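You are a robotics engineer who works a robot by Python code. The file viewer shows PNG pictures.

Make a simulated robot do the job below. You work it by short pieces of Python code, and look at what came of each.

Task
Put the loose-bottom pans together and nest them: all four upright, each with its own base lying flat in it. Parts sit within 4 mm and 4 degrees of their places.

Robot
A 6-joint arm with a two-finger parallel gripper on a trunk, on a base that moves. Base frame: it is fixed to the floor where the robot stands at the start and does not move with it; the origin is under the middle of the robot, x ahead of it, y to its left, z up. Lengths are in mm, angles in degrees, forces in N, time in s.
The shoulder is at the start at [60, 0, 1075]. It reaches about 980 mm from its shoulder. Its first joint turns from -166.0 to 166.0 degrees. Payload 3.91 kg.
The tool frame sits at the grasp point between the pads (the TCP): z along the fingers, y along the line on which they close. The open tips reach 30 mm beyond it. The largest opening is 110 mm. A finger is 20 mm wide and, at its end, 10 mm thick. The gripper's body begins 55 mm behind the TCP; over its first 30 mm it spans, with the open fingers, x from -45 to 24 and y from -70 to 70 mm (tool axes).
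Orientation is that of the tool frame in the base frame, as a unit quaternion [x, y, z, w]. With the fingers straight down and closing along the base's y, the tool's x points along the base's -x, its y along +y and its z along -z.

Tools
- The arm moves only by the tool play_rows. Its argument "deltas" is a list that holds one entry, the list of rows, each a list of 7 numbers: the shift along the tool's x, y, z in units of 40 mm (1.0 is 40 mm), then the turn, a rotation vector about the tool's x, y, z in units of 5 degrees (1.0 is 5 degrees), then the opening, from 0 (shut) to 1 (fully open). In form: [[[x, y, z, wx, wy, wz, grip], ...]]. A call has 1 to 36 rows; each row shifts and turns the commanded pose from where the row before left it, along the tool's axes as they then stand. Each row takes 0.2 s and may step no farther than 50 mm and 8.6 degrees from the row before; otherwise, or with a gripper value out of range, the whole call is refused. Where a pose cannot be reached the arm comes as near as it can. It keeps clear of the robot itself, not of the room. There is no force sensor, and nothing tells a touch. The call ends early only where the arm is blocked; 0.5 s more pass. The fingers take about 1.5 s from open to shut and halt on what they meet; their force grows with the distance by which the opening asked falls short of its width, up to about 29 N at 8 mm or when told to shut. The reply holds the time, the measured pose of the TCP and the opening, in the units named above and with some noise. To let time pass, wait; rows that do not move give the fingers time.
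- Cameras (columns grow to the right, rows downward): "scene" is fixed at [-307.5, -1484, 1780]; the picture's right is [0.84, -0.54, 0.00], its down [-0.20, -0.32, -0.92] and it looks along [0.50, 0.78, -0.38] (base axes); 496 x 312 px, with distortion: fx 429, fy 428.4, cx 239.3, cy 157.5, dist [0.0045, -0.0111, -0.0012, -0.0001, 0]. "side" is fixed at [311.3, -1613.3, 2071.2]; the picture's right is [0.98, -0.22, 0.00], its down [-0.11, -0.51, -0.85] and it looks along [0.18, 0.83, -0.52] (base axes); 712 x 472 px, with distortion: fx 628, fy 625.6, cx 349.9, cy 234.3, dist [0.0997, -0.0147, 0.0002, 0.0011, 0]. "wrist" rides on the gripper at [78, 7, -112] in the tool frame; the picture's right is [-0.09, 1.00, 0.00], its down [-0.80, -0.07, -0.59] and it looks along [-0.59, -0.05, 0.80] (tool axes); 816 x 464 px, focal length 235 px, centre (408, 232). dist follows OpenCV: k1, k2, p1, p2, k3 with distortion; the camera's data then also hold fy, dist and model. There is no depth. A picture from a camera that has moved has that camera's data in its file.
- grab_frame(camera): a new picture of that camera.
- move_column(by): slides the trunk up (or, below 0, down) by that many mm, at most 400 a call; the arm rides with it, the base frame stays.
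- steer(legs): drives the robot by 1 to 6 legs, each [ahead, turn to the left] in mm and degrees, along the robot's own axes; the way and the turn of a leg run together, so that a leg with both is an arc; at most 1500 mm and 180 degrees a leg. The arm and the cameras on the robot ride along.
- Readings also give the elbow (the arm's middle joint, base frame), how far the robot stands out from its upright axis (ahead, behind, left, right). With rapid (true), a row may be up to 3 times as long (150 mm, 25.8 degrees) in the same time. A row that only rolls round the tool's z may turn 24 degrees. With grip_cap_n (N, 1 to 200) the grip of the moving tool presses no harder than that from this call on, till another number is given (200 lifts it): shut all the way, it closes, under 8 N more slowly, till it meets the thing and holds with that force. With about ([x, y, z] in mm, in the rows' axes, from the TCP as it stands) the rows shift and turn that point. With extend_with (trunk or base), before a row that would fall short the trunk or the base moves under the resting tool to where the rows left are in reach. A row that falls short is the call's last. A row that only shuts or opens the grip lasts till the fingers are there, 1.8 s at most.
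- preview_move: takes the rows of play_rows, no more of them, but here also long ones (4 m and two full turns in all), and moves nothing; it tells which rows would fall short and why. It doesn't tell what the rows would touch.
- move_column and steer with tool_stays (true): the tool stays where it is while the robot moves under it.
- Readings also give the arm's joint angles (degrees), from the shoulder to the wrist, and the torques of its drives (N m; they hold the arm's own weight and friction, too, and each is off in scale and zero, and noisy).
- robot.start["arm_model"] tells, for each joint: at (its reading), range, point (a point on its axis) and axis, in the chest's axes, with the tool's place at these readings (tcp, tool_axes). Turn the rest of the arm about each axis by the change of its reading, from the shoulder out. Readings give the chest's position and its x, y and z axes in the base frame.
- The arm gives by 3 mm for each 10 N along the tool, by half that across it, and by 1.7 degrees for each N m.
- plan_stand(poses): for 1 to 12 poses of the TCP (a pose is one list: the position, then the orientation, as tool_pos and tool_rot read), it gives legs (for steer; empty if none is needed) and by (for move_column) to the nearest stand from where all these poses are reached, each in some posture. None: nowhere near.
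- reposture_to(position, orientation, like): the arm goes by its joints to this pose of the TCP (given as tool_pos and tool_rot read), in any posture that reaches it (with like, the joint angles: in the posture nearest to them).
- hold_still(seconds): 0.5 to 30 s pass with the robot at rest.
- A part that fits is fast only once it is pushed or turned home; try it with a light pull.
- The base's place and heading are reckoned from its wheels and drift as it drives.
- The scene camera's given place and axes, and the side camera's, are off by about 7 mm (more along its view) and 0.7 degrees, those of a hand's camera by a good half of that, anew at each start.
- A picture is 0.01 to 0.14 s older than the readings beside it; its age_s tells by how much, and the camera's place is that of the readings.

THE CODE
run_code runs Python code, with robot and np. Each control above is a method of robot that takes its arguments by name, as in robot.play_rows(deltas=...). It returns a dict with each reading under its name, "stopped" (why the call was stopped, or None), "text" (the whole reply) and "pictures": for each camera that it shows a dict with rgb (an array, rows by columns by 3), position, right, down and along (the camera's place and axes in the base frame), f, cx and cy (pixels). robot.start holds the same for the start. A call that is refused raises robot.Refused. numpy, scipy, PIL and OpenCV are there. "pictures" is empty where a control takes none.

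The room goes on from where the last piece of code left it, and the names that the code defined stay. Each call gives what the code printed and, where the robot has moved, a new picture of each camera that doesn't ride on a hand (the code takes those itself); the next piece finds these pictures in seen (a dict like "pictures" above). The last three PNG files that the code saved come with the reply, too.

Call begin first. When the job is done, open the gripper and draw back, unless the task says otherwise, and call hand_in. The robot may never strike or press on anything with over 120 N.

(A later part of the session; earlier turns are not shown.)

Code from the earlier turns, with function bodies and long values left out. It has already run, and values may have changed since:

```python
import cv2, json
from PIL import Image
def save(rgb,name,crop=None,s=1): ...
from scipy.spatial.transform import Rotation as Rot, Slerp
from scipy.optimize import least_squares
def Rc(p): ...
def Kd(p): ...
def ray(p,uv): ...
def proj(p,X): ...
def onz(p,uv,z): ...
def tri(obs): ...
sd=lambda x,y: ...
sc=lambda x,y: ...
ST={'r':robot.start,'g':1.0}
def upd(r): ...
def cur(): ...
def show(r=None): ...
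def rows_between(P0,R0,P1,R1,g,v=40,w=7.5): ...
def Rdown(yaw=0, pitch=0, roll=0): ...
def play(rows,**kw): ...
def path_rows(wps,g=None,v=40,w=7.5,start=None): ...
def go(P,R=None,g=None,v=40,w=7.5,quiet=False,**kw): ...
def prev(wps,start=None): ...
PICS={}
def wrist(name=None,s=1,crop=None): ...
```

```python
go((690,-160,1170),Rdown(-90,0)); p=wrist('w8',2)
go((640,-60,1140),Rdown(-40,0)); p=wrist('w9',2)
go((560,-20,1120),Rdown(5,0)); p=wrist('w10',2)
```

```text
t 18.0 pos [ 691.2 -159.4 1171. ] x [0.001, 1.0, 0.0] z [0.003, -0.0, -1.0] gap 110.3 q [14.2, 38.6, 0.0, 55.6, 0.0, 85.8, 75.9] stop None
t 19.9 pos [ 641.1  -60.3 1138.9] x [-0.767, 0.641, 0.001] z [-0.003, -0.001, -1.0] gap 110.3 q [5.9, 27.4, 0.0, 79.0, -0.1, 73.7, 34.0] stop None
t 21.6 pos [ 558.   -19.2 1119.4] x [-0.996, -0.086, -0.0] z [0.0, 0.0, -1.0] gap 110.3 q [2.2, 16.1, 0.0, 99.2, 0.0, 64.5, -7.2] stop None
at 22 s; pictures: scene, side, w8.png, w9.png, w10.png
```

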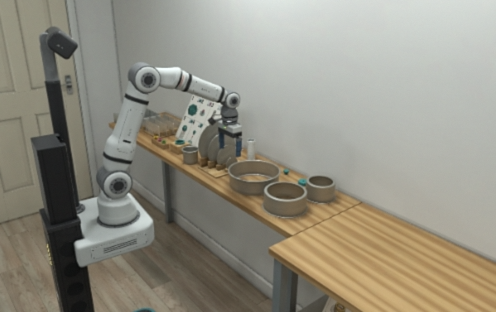

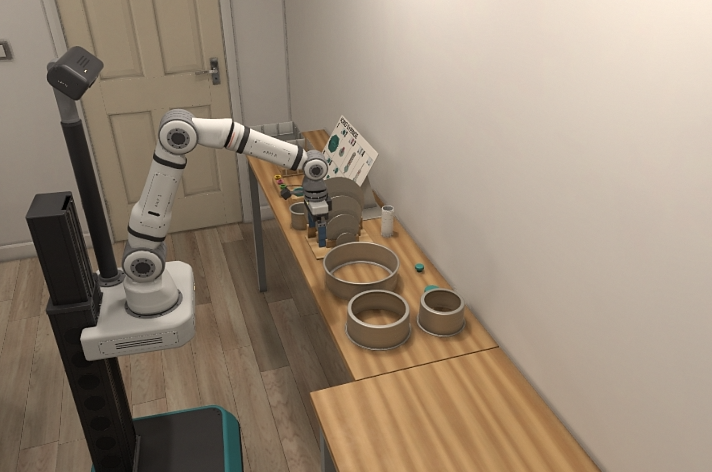

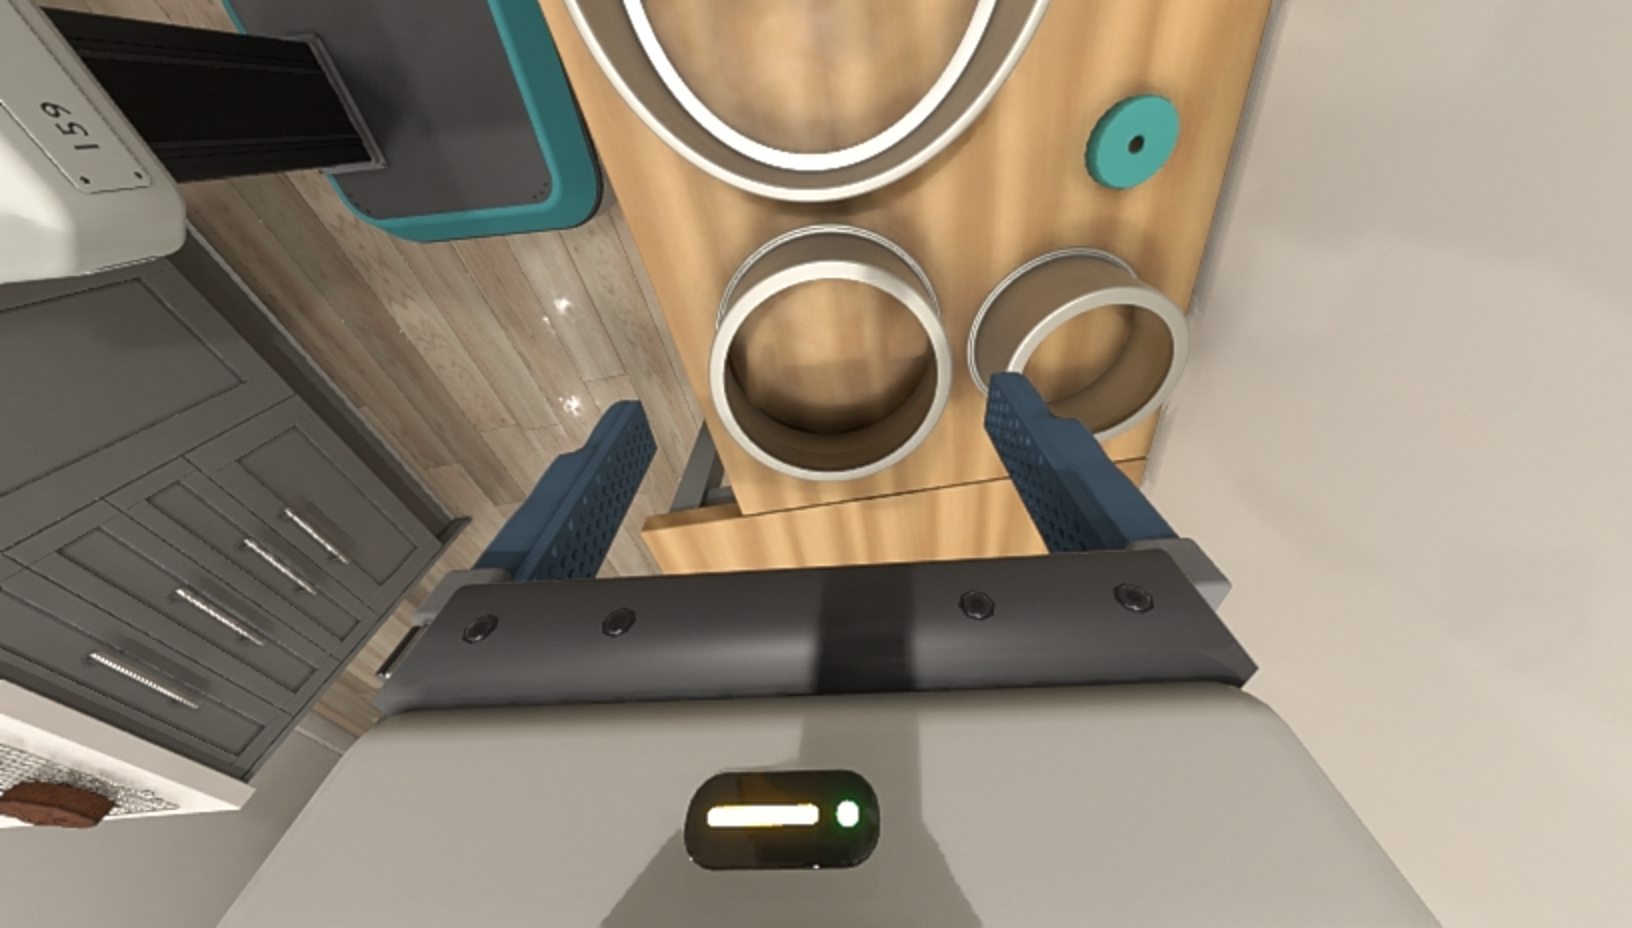

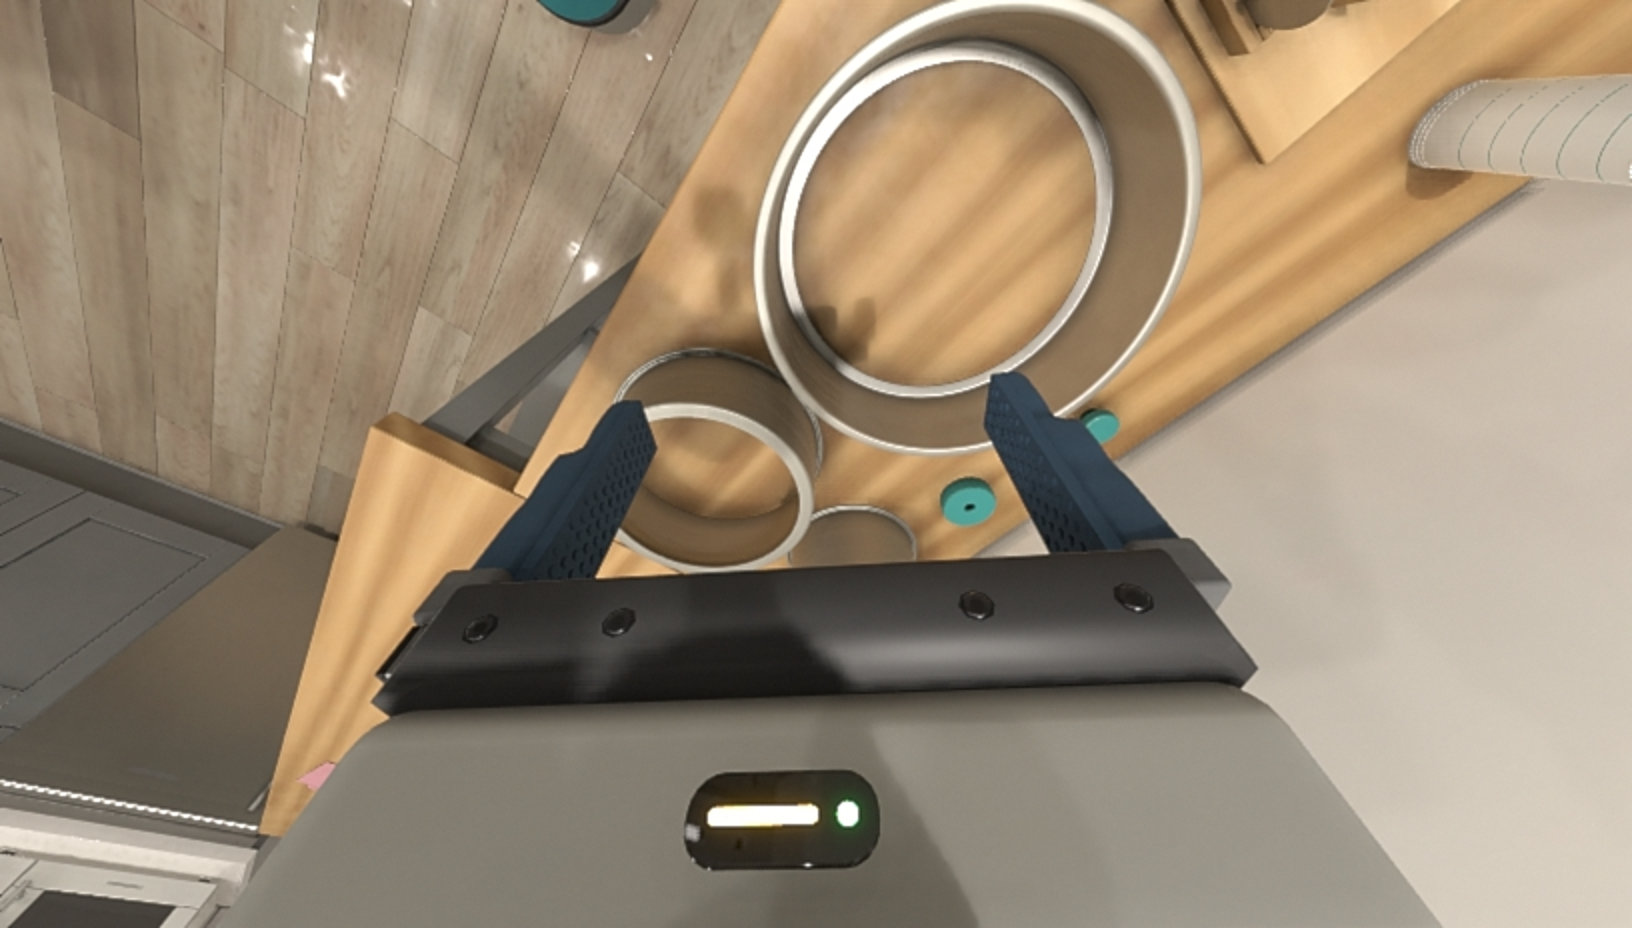

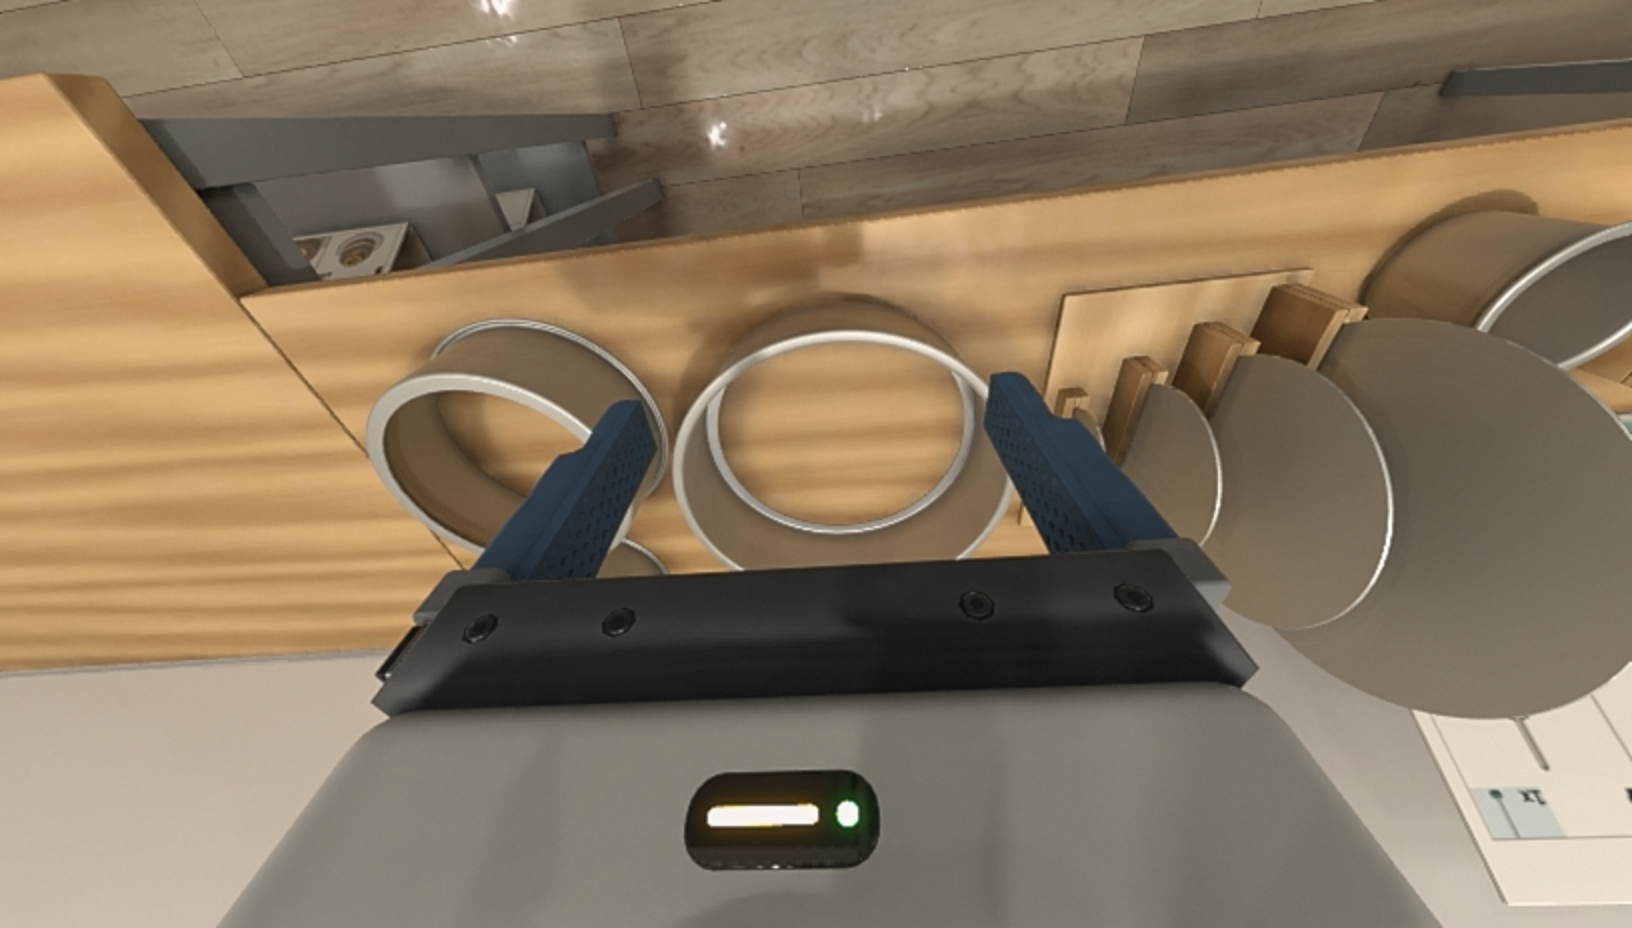

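```python
OBS={
'A':{'w1':(945,444),'w2':(766,472),'w5':(454,275),'w6':(454,233),'w7':(928,505),'w8':(1136,144),'w9':(969,507)},
'B':{'w1':(587,141),'w2':(358,197),'w3':(207,301),'w4':(88,402),'w7':(423,118),'w8':(744,515),'w9':(514,491),'w10':(241,298)},
'C':{'w1':(1336,54),'w2':(1041,120),'w3':(751,251),'w4':(598,361),'w5':(921,310),'w6':(906,486),'w10':(1064,295)},
'D':{'w1':(1243,333),'w2':(1025,370),'w3':(800,438),'w5':(758,437),'w6':(704,517),'w9':(1266,162),'w10':(1021,523)},
'E':{'w2':(1261,70),'w3':(917,216),'w4':(750,331),'w10':(1312,269)},
'F':{'w2':(873,465),'w3':(690,514),'w5':(574,384),'w6':(536,397),'w9':(1101,427)},
'G':{'w1':(1397,431),'w2':(1146,470),'w3':(879,529),'w7':(1526,515)},
'H':{'w2':(220,5),'w3':(68,167),'w8':(643,531),'w9':(372,427),'w10':(43,73)},
'I':{'w2':(654,80),'w3':(568,134),'w4':(499,179),'w10':(640,107)},
}
for k in PICS:
    p=PICS[k];P,R=p['tool']
    print(k,R.T@(p['position']-P),(Rc(p)@R).round(4).ravel().tolist())
def corr(p,c):
    q=dict(p); Rm=Rc(p)
    q['position']=p['position']+Rm.T@c[:3]
    Rn=Rot.from_rotvec(np.radians(c[3:6])).as_matrix()@Rm
    q['right'],q['down'],q['along']=Rn
    if len(c)>6: q['f']=p['f']*(1+c[6]/100)
    return q
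names=list(OBS);views=list(PICS)
X0=np.array([tri([(PICS[v],np.array(uv)/2) for v,uv in OBS[n].items()])[0] for n in names])
def res(x,pr=False):
    c=x[:6];X=x[6:6+3*len(names)].reshape(-1,3);dv=x[6+3*len(names):].reshape(-1,6);out=[]
    cams={v:corr(corr(PICS[v],c),dv[i]) for i,v in enumerate(views)}
    for n,Xi in zip(names,X):
        for v,uv in OBS[n].items():
            e=proj(cams[v],Xi)[0]-np.array(uv)/2; out+=list(e/0.6)
            if pr and np.linalg.norm(e)>0.9: print(n,v,e)
    out+=list(c[:3]/3)+list(c[3:]/0.4)+list((dv/np.array([.5,.5,.5,.1,.1,.1])).ravel())
    return np.array(out)
s=least_squares(res,np.r_[np.zeros(6),X0.ravel(),np.zeros(6*len(views))],loss='soft_l1')
res(s.x,True);print(s.x[:6],np.sqrt(np.mean(s.fun**2)))
cov=np.linalg.inv(s.jac.T@s.jac);print(np.sqrt(np.diag(cov))[:9])
for n,a,b in zip(names,X0,s.x[6:].reshape(-1,3)):print(n,a,b)
print(s.x[6+3*len(names):].reshape(-1,6))
CAL=s.x[:6].copy()
```

```text
w1 [  77.34    9.1  -110.39] [-0.0876, 0.9962, 0.0011, -0.8007, -0.0698, -0.5951, -0.5927, -0.0531, 0.8037]
w2 [  79.03    6.04 -111.45] [-0.087, 0.9962, 0.0039, -0.8021, -0.0677, -0.5934, -0.5908, -0.0547, 0.8049]
w3 [  76.49    5.98 -111.49] [-0.0882, 0.9961, -0.0006, -0.8011, -0.0713, -0.5944, -0.592, -0.0519, 0.8042]
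w4 [  78.39    6.28 -109.93] [-0.0878, 0.9962, 0.0019, -0.8018, -0.0695, -0.5934, -0.5911, -0.0535, 0.8049]
w5 [  78.95    6.96 -110.4 ] [-0.0879, 0.9962, 0.0016, -0.8009, -0.0697, -0.5948, -0.5924, -0.0536, 0.8039]
w6 [  79.07    5.57 -112.74] [-0.0895, 0.996, -0.0003, -0.8002, -0.0719, -0.5956, -0.5931, -0.053, 0.8034]
w7 [  75.78    6.85 -109.85] [-0.0884, 0.9961, 0.0005, -0.8017, -0.0708, -0.5936, -0.5912, -0.0528, 0.8048]
w8 [  77.71    8.4  -111.18] [-0.0872, 0.9961, 0.0002, -0.8015, -0.07, -0.5938, -0.5917, -0.0519, 0.8046]
w9 [  79.41    5.54 -110.32] [-0.0864, 0.9963, 0.0, -0.8006, -0.0693, -0.5952, -0.5929, -0.0514, 0.8036]
w10 [  77.93    6.52 -110.6 ] [-0.0858, 0.9963, -0.0003, -0.7992, -0.069, -0.5971, -0.5949, -0.0511, 0.8022]
B w3 [-0.4   0.83]
B w8 [ 0.12 -1.08]
C w5 [-1.07 -0.36]
I w4 [2.1  1.06]
[1.35 0.58 0.32 0.16 0.34 0.21] 0.670318834017707
[1.19 2.06 2.55 0.15 0.14 0.15 1.86 0.94 4.01]
A [ 904.63 -114.76  908.06] [ 904.41 -115.86  910.38]
B [ 584.16 -435.33  882.48] [ 585.53 -432.88  890.13]
C [580.1  153.06 899.27] [582.34 150.54 900.71]
D [796.08 176.61 901.56] [797.3  174.48 902.39]
E [563.16 310.17 901.13] [565.6  307.55 901.53]
F [904.49  14.44 907.31] [903.56  13.61 912.09]
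G [ 854.46  260.9  1009.37] [ 857.27  260.39 1006.27]
H [ 460.1  -456.03  881.76] [ 461.69 -451.67  890.55]
I [ 465.07 -379.83   10.35] [ 470.84 -385.2    18.21]
[[-0.12  0.1   0.34  0.05  0.11  0.04]
 [ 0.04  0.11 -0.12 -0.09  0.04  0.02]
 [ 0.28 -0.01 -0.29 -0.01 -0.02  0.11]
 [-0.08  0.05  0.04  0.31 -0.05  0.02]
 [-0.14 -0.25  0.06 -0.08  0.04 -0.01]
 [ 0.18  0.04 -0.03  0.02 -0.07  0.01]
 [ 0.01 -0.11 -0.27 -0.03 -0.04 -0.01]
 [-0.21 -0.11  0.02 -0.03  0.09  0.02]
 [ 0.19  0.17 -0.03  0.04 -0.13 -0.08]
 [-0.09  0.01  0.33  0.01  0.06 -0.22]]
at 22 s; pictures: none, as the robot has not moved
```

```python
from scipy.ndimage import map_coordinates, gaussian_filter
def cam(n): return corr(PICS[n],CAL) if isinstance(n,str) else corr(n,CAL)
def fit_hcircle(obs,x0,fixz=None):
    def f(x):
        z=x[2] if fixz is None else fixz
        o=[]
        for v,pts in obs.items():
            X=onz(cam(v),np.array(pts,float)/2,z); o+=list(np.linalg.norm(X[:,:2]-x[:2],axis=1)-x[3])
        return o
    s=least_squares(f,x0,loss='soft_l1'); 
    if fixz is not None: s.x[2]=fixz
    return s.x,np.sqrt(np.mean(s.fun**2))
CI={}
CI['r1rim']=fit_hcircle({'w2':[(717,285),(1004,280),(865,146),(860,433)],'w1':[(974,290),(1305,170),(1195,69),(1080,396)],'w5':[(533,200),(858,260),(670,58),(725,404)],'w6':[(588,350),(926,380),(750,213),(775,517)],'w10':[(678,465),(840,335)]},[700,0,970,120])
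CI['r1in']=fit_hcircle({'w2':[(750,270),(965,270),(862,165),(858,386)],'w5':[(595,200),(835,230),(700,98),(735,356)],'w6':[(643,325),(891,335),(775,454)],'w9':[(794,240),(1098,190),(965,60),(915,386)]},[700,0,890,110])
CI['r2in']=fit_hcircle({'w1':[(727,265),(918,265),(822,171),(826,372)],'w7':[(611,280),(883,295),(740,159),(765,429)],'w8':[(724,370),(938,370),(832,279),(830,470)],'w2':[(478,290),(667,345),(548,234)]},[700,-250,970,80])
CI['r2out']=fit_hcircle({'w1':[(714,265),(932,265),(822,155),(826,380)],'w7':[(594,280),(900,295),(740,132),(765,442)],'w8':[(711,370),(951,370),(832,261),(830,479)],'w2':[(465,290),(680,345),(548,219)]},[700,-250,970,80])
CI['r3in']=fit_hcircle({'w1':[(780,467),(879,467),(829,427),(830,505)],'w7':[(715,537),(843,537),(778,498)],'w8':[(1173,345),(1120,305)],'w5':[(98,25),(308,160),(275,197)]},[870,-250,970,60])
CI['r3out']=fit_hcircle({'w1':[(770,467),(889,467),(829,417),(830,511)],'w7':[(702,537),(855,537),(778,485)],'w8':[(1188,345),(1120,287)],'w5':[(75,25),(327,160),(278,211)]},[870,-250,970,60])
CI['r4rim']=fit_hcircle({'w3':[(986,235),(1099,205),(1058,160),(1025,280)],'w4':[(792,355),(890,352),(840,309),(841,402)]},[570,400,970,40])
CI['r4in']=fit_hcircle({'w3':[(1041,205),(1008,241),(1030,175)],'w4':[(812,325),(864,328),(838,355)]},[570,400,895,30],fixz=893)
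for k,v in CI.items():print(k,v)
```

```text
r1rim (array([700.56,  -0.02, 970.34, 118.22]), np.float64(0.998761024699978))
r1in (array([702.61,   1.22, 893.43, 103.9 ]), np.float64(1.0239462704514148))
r2in (array([ 694.76, -242.16,  972.7 ,   77.22]), np.float64(0.7977490161892308))
r2out (array([ 694.66, -242.03,  971.61,   87.35]), np.float64(0.8009237144878548))
r3in (array([ 884.26, -249.11,  971.56,   52.06]), np.float64(1.1620303265927743))
r3out (array([ 882.77, -249.22,  972.01,   62.48]), np.float64(0.7507352097767952))
r4rim (array([569.45, 393.48, 966.91,  42.24]), np.float64(0.5220864219297155))
r4in (array([570.47, 393.45, 893.  ,  26.72]), np.float64(1.3302618311088972))
at 22 s; pictures: none, as the robot has not moved
```

```python
def basis(n):
    n=np.array(n,float);n/=np.linalg.norm(n)
    a=np.cross(n,[0,0,1.]) if abs(n[2])<0.9 else np.cross([0,1.,0],n)
    a/=np.linalg.norm(a);return a,np.cross(n,a),n
def circ(c,r,n=(0,0,1),N=120,th=None):
    a,b,n=basis(n); th=np.linspace(0,2*np.pi,N,endpoint=False) if th is None else th
    return np.array(c,float)+r*(np.cos(th)[:,None]*a+np.sin(th)[:,None]*b)
def plane_res(p,uv,c,r,n):
    # image-space distance (px) from points uv to the projected circle
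    P=proj(p,circ(c,r,n,720)); 
    d=np.linalg.norm(uv[:,None]-P[None],axis=2);i=d.argmin(1)
    t=P[(i+1)%720]-P[i-1];t/=np.linalg.norm(t,axis=1)[:,None]
    e=uv-P[i];return e[:,0]*t[:,1]-e[:,1]*t[:,0]
def nvec(az,el): return np.array([np.cos(np.radians(el))*np.cos(np.radians(az)),np.cos(np.radians(el))*np.sin(np.radians(az)),np.sin(np.radians(el))])
def fit_circle3(obs,x0,sc=2):
    def f(x):
        return np.concatenate([plane_res(cam(v),np.array(pts,float)/sc,x[:3],x[3],nvec(x[4],x[5])) for v,pts in obs.items()])
    s=least_squares(f,x0,loss='soft_l1',diff_step=1e-3,x_scale=1.0);return s.x,np.sqrt(np.mean(s.fun**2))
D={}
D[1]=fit_circle3({'w2':[(1430,54),(1535,190),(1490,335),(1330,424),(1230,392),(1500,90),(1300,100)],'w10':[(1395,318),(1550,365),(1480,718),(1300,645),(1600,685)],'w3':[(950,510),(965,430),(918,240),(945,300)],'w4':[(722,375),(706,480),(720,565)]},[680,300,1010,112,96,1])
D[2]=fit_circle3({'w2':[(1245,128),(1319,230),(1290,335),(1212,383),(1165,355),(1290,150)],'w10':[(1265,355),(1391,510),(1305,627),(1350,400),(1240,612)],'w5':[(982,465),(910,560),(832,530),(955,425)],'w3':[(886,450),(872,330)],'w4':[(690,397),(672,470),(700,565)]},[680,260,985,85,96,1])
D[3]=fit_circle3({'w2':[(1146,183),(1182,260),(1135,347),(1105,300),(1165,325)],'w10':[(1165,385),(1220,480),(1205,540)],'w5':[(922,425),(850,500),(823,480),(895,472),(908,404)],'w1':[(1490,114),(1544,180),(1490,272),(1410,297),(1365,270)]},[680,220,960,58,96,1])
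D[4]=fit_circle3({'w2':[(1068,227),(1086,270),(1067,315),(1053,285)],'w1':[(1360,168),(1389,205),(1335,267),(1307,248),(1375,245)],'w7':[(1520,160),(1560,205),(1470,294),(1415,280),(1530,265)],'w5':[(866,380),(825,436),(815,428),(855,420)],'w6':[(805,568),(839,543),(769,548)]},[690,180,935,35,96,1])
for k in D:print(k,D[k])
def overlay(v,circles,name,s=2,crop=None,pts=None):
    p=cam(v) ; im=cv2.resize(p['rgb'],None,fx=s,fy=s,interpolation=cv2.INTER_CUBIC)
    for c,r,n in circles:
        for u in proj(p,circ(c,r,n,90))*s-0.5:
            if np.all(np.abs(u)<1e4): cv2.circle(im,(int(u[0]*16),int(u[1]*16)),16,(255,0,0),-1,cv2.LINE_AA,4)
    if pts is not None:
        for u in proj(p,pts)*s-0.5: cv2.circle(im,(int(u[0]*16),int(u[1]*16)),32,(0,255,0),-1,cv2.LINE_AA,4)
    if crop: im=im[int(crop[1]*s):int(crop[3]*s),int(crop[0]*s):int(crop[2]*s)]
    Image.fromarray(im).save(name)
cs=[(v[0][:3],v[0][3],(0,0,1)) for v in CI.values()]+[(v[0][:3],v[0][3],nvec(*v[0][4:])) for v in D.values()]
overlay('w2',cs,'a.png',4,(340,0,816,250));overlay('w3',cs,'b.png',6,(350,60,580,290))
```

```text
1 (array([ 674.86,  305.57, 1015.87,  111.59,   96.07,    0.06]), np.float64(1.5882770714289502))
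2 (array([680.01, 261.3 , 989.19,  86.37,  96.35,   0.52]), np.float64(0.924543158099983))
3 (array([683.1 , 218.42, 970.12,  60.65,  96.78,   4.07]), np.float64(0.5657831517195193))
4 (array([689.99, 180.79, 938.15,  36.13,  97.51,   0.84]), np.float64(0.928511786291631))
at 22 s; pictures: a.png, b.png
```

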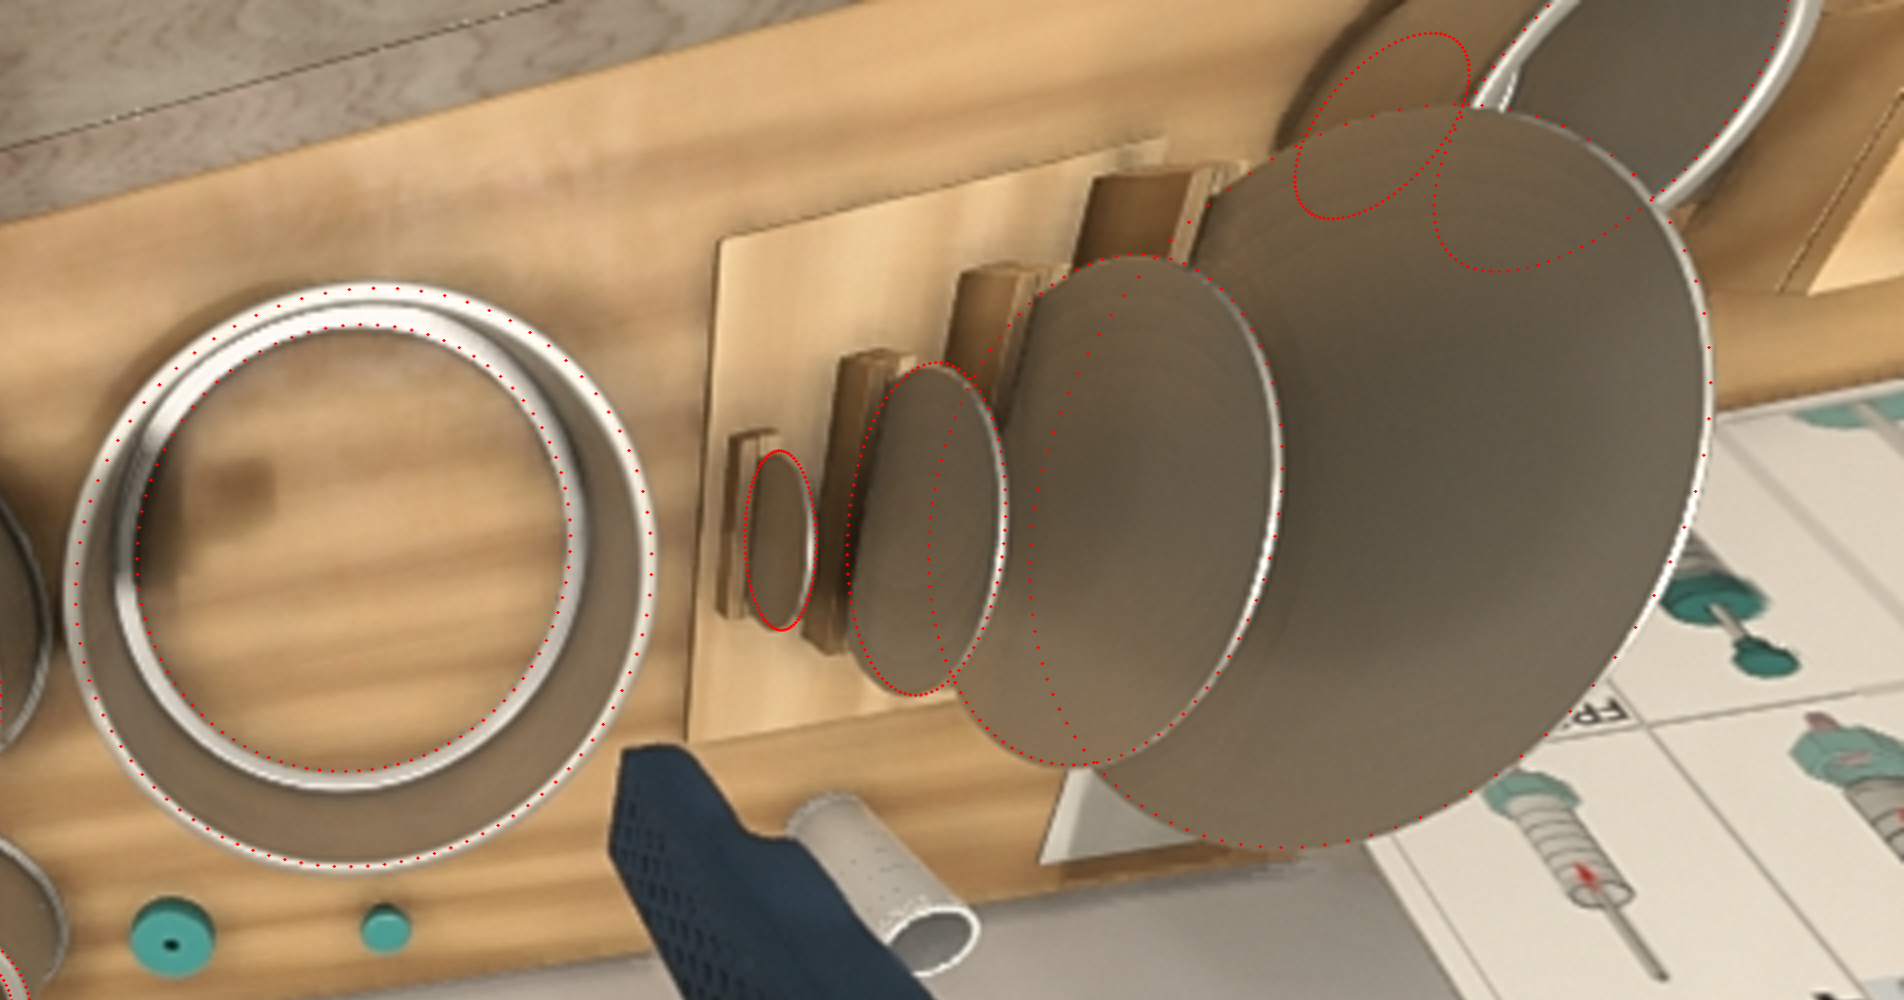

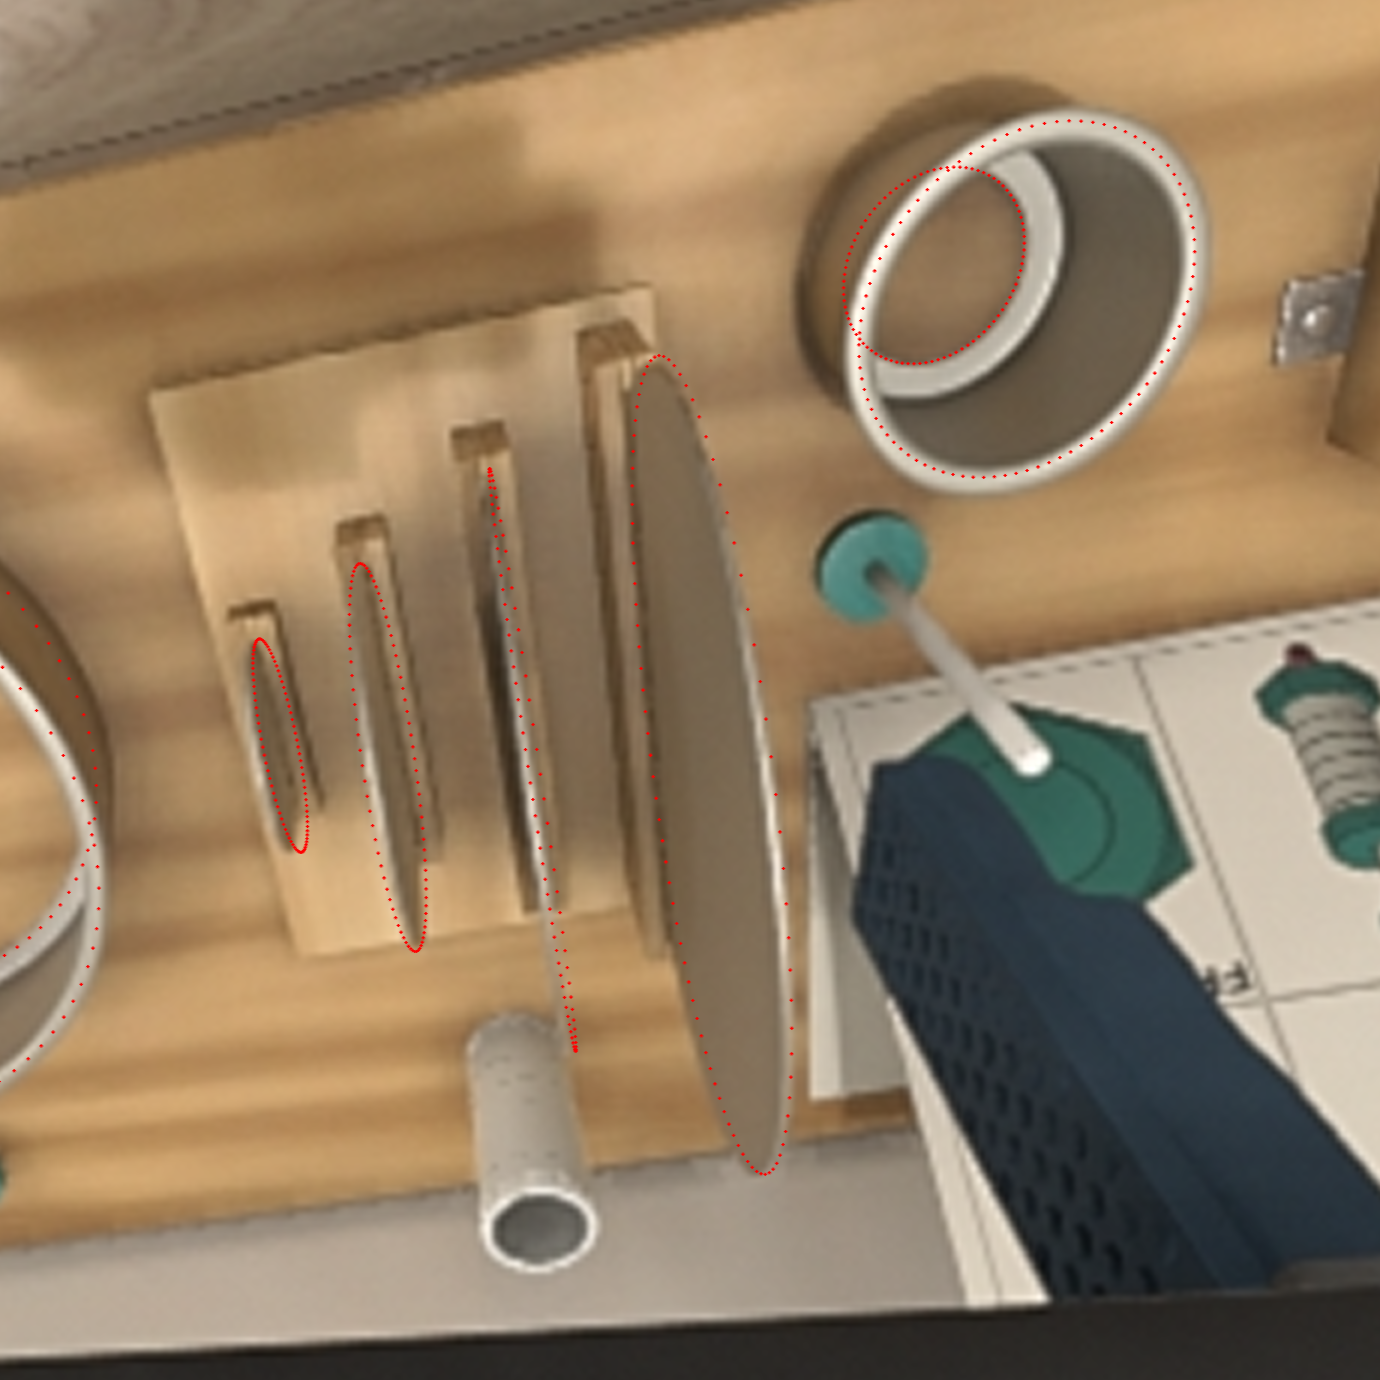

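```python
# camera in the tool frame (mean over views)
Tp=np.mean([PICS[k]['tool'][1].T@(PICS[k]['position']-PICS[k]['tool'][0]) for k in PICS],0)
TR=Rot.from_matrix([Rc(PICS[k])@PICS[k]['tool'][1] for k in PICS]).mean().as_matrix()
CT0={'position':Tp,'right':TR[0],'down':TR[1],'along':TR[2],'f':235.3,'cx':408.,'cy':232.}
CT=corr(CT0,CAL);print(CT)
def onplane(p,uv,n,d):
    v=ray(p,np.atleast_2d(uv));n=np.array(n,float)
    t=(d-p['position']@n)/(v@n);return p['position']+v*t[:,None]
print(onplane(CT,np.array([(991,375),(1020,373),(1040,398),(1054,418),(1080,421),(1115,465),(1150,500),(1180,540),(1095,549)])/2,(1,0,0),10))
print(onplane(CT,np.array([(991,375),(985,428),(1050,552),(1095,549)])/2,(0,1,0),55))
print(onplane(CT,np.array([(640,401),(657,447),(595,578),(545,580)])/2,(0,1,0),-55))
save(PICS['w8']['rgb'],'a.png',(470,170,630,310),8)
save(PICS['w6']['rgb'],'b.png',(200,185,360,325),8)
go((720,-240,1080),Rdown(-20,0)); p=wrist('w11',2)
```

```text
{'position': array([  77.24,    8.02, -110.92]), 'right': array([-0.09,  1.  ,  0.01]), 'down': array([-0.8 , -0.07, -0.6 ]), 'along': array([-0.59, -0.06,  0.8 ]), 'f': 235.3, 'cx': 408.0, 'cy': 232.0}
[[ 10.    53.85  18.88]
 [ 10.    62.33  18.75]
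 [ 10.    62.52   3.28]
 [ 10.    62.18  -7.2 ]
 [ 10.    67.67  -9.41]
 [ 10.    67.23 -27.77]
 [ 10.    68.27 -39.53]
 [ 10.    67.58 -50.44]
 [ 10.    52.22 -51.48]]
[[  8.31  55.    22.14]
 [-10.    55.    20.56]
 [ -9.98  55.   -33.99]
 [  5.77  55.   -47.74]]
[[  9.51 -55.    20.25]
 [ -8.62 -55.    20.79]
 [ -9.44 -55.   -34.95]
 [  5.32 -55.   -47.71]]
t 23.4 pos [ 719.8 -239.9 1080.7] x [-0.939, 0.343, -0.001] z [0.003, 0.006, -1.0] gap 110.3 q [20.1, 49.9, 0.0, 48.6, 0.3, 81.5, -0.1] stop None
at 23 s; pictures: scene, side, a.png, b.png, w11.png
```

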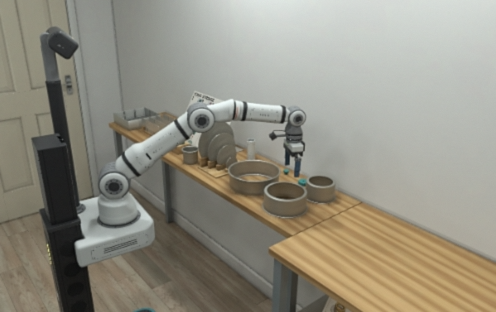

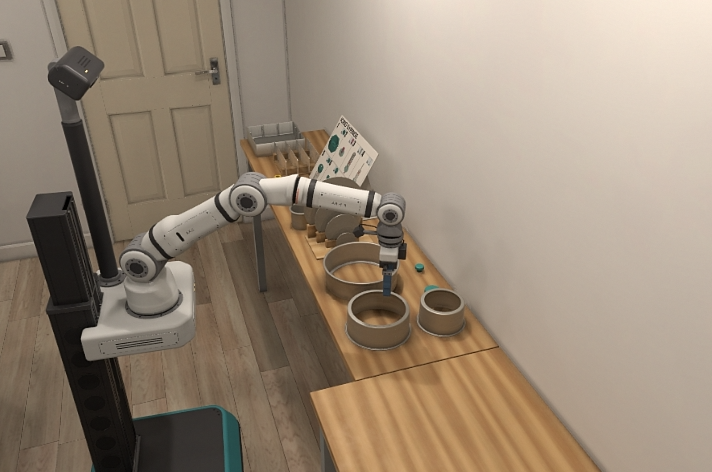

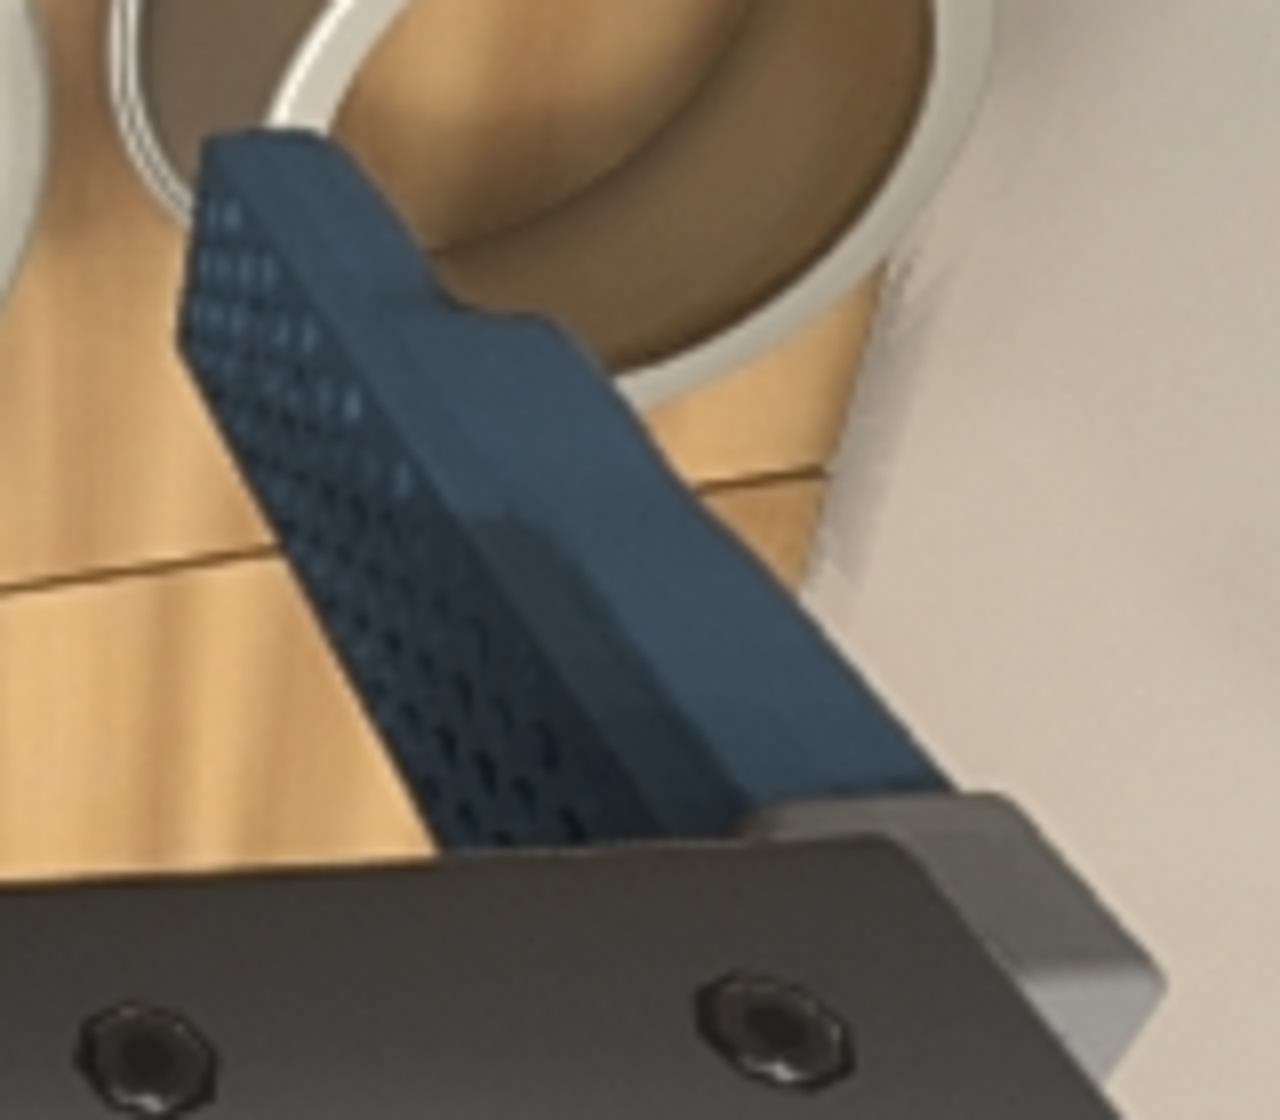

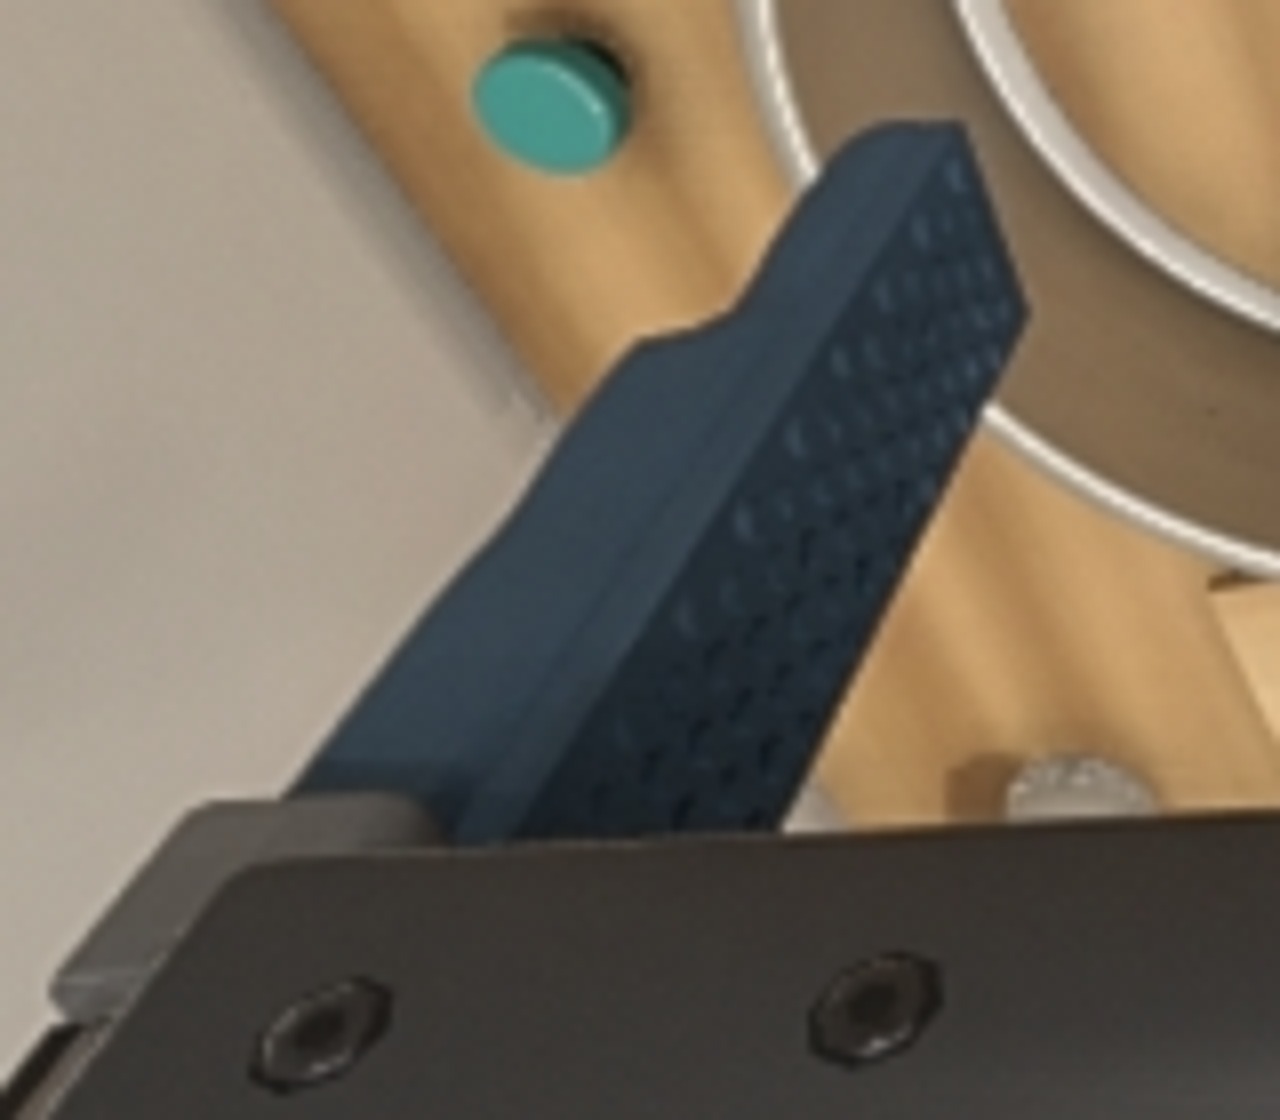

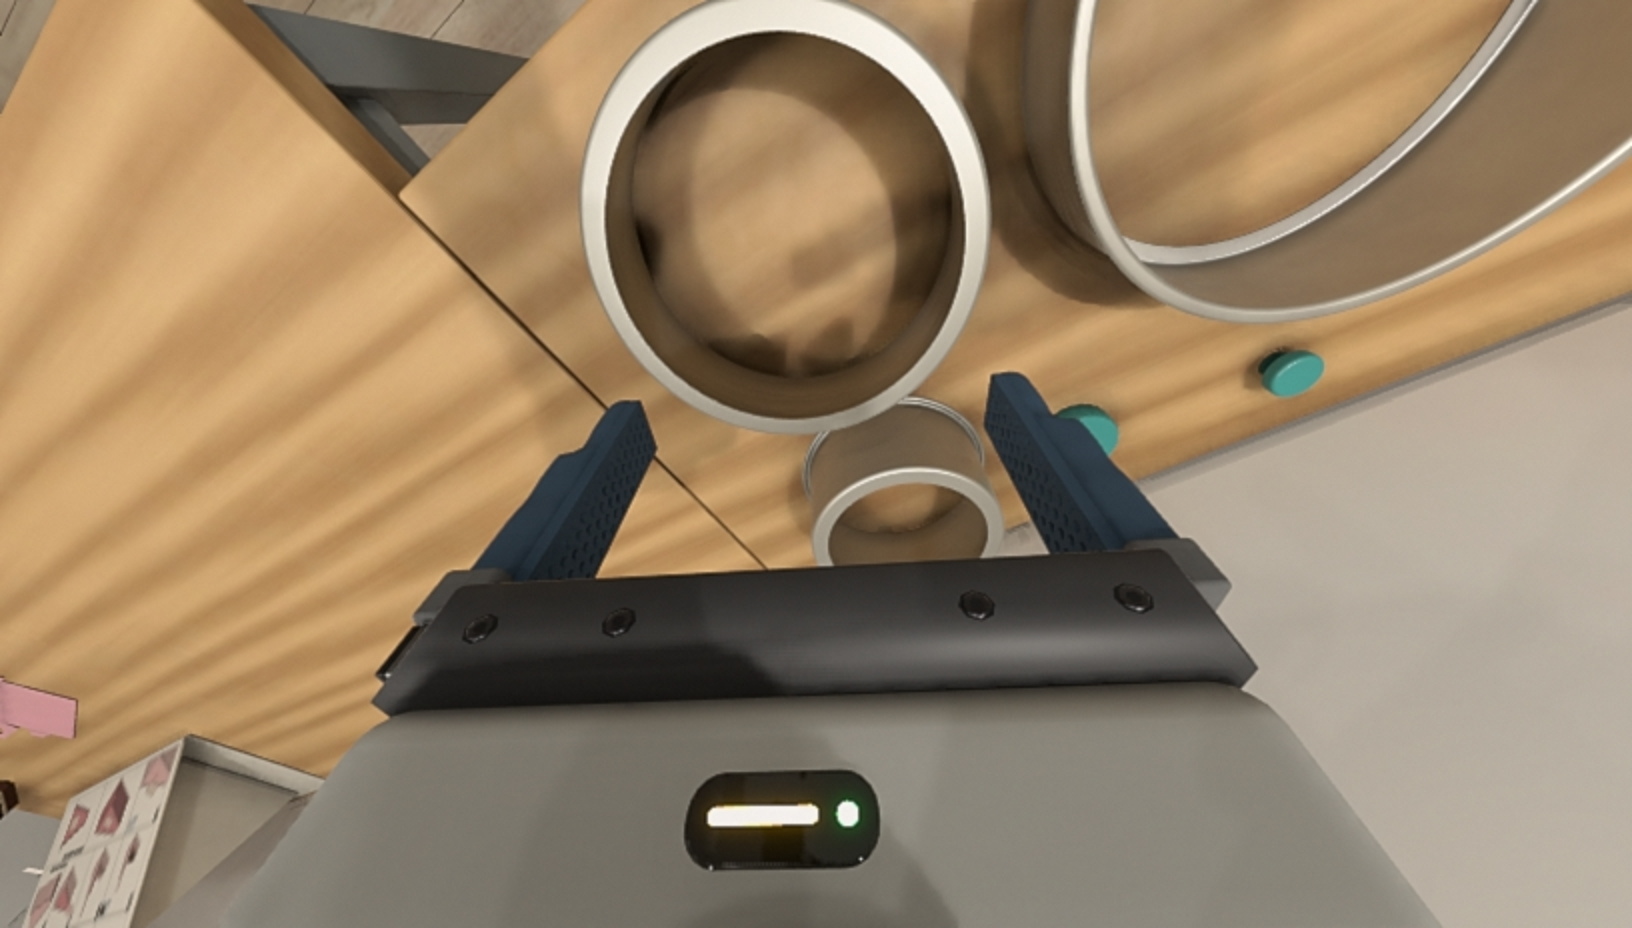

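```python
from matplotlib.path import Path as MPath
```

```text
Traceback (most recent call last):
  File "code11", line 2, in <module>
    from matplotlib.path import Path as MPath
ModuleNotFoundError: No module named 'matplotlib'
at 23 s; pictures: none, as the robot has not moved
```

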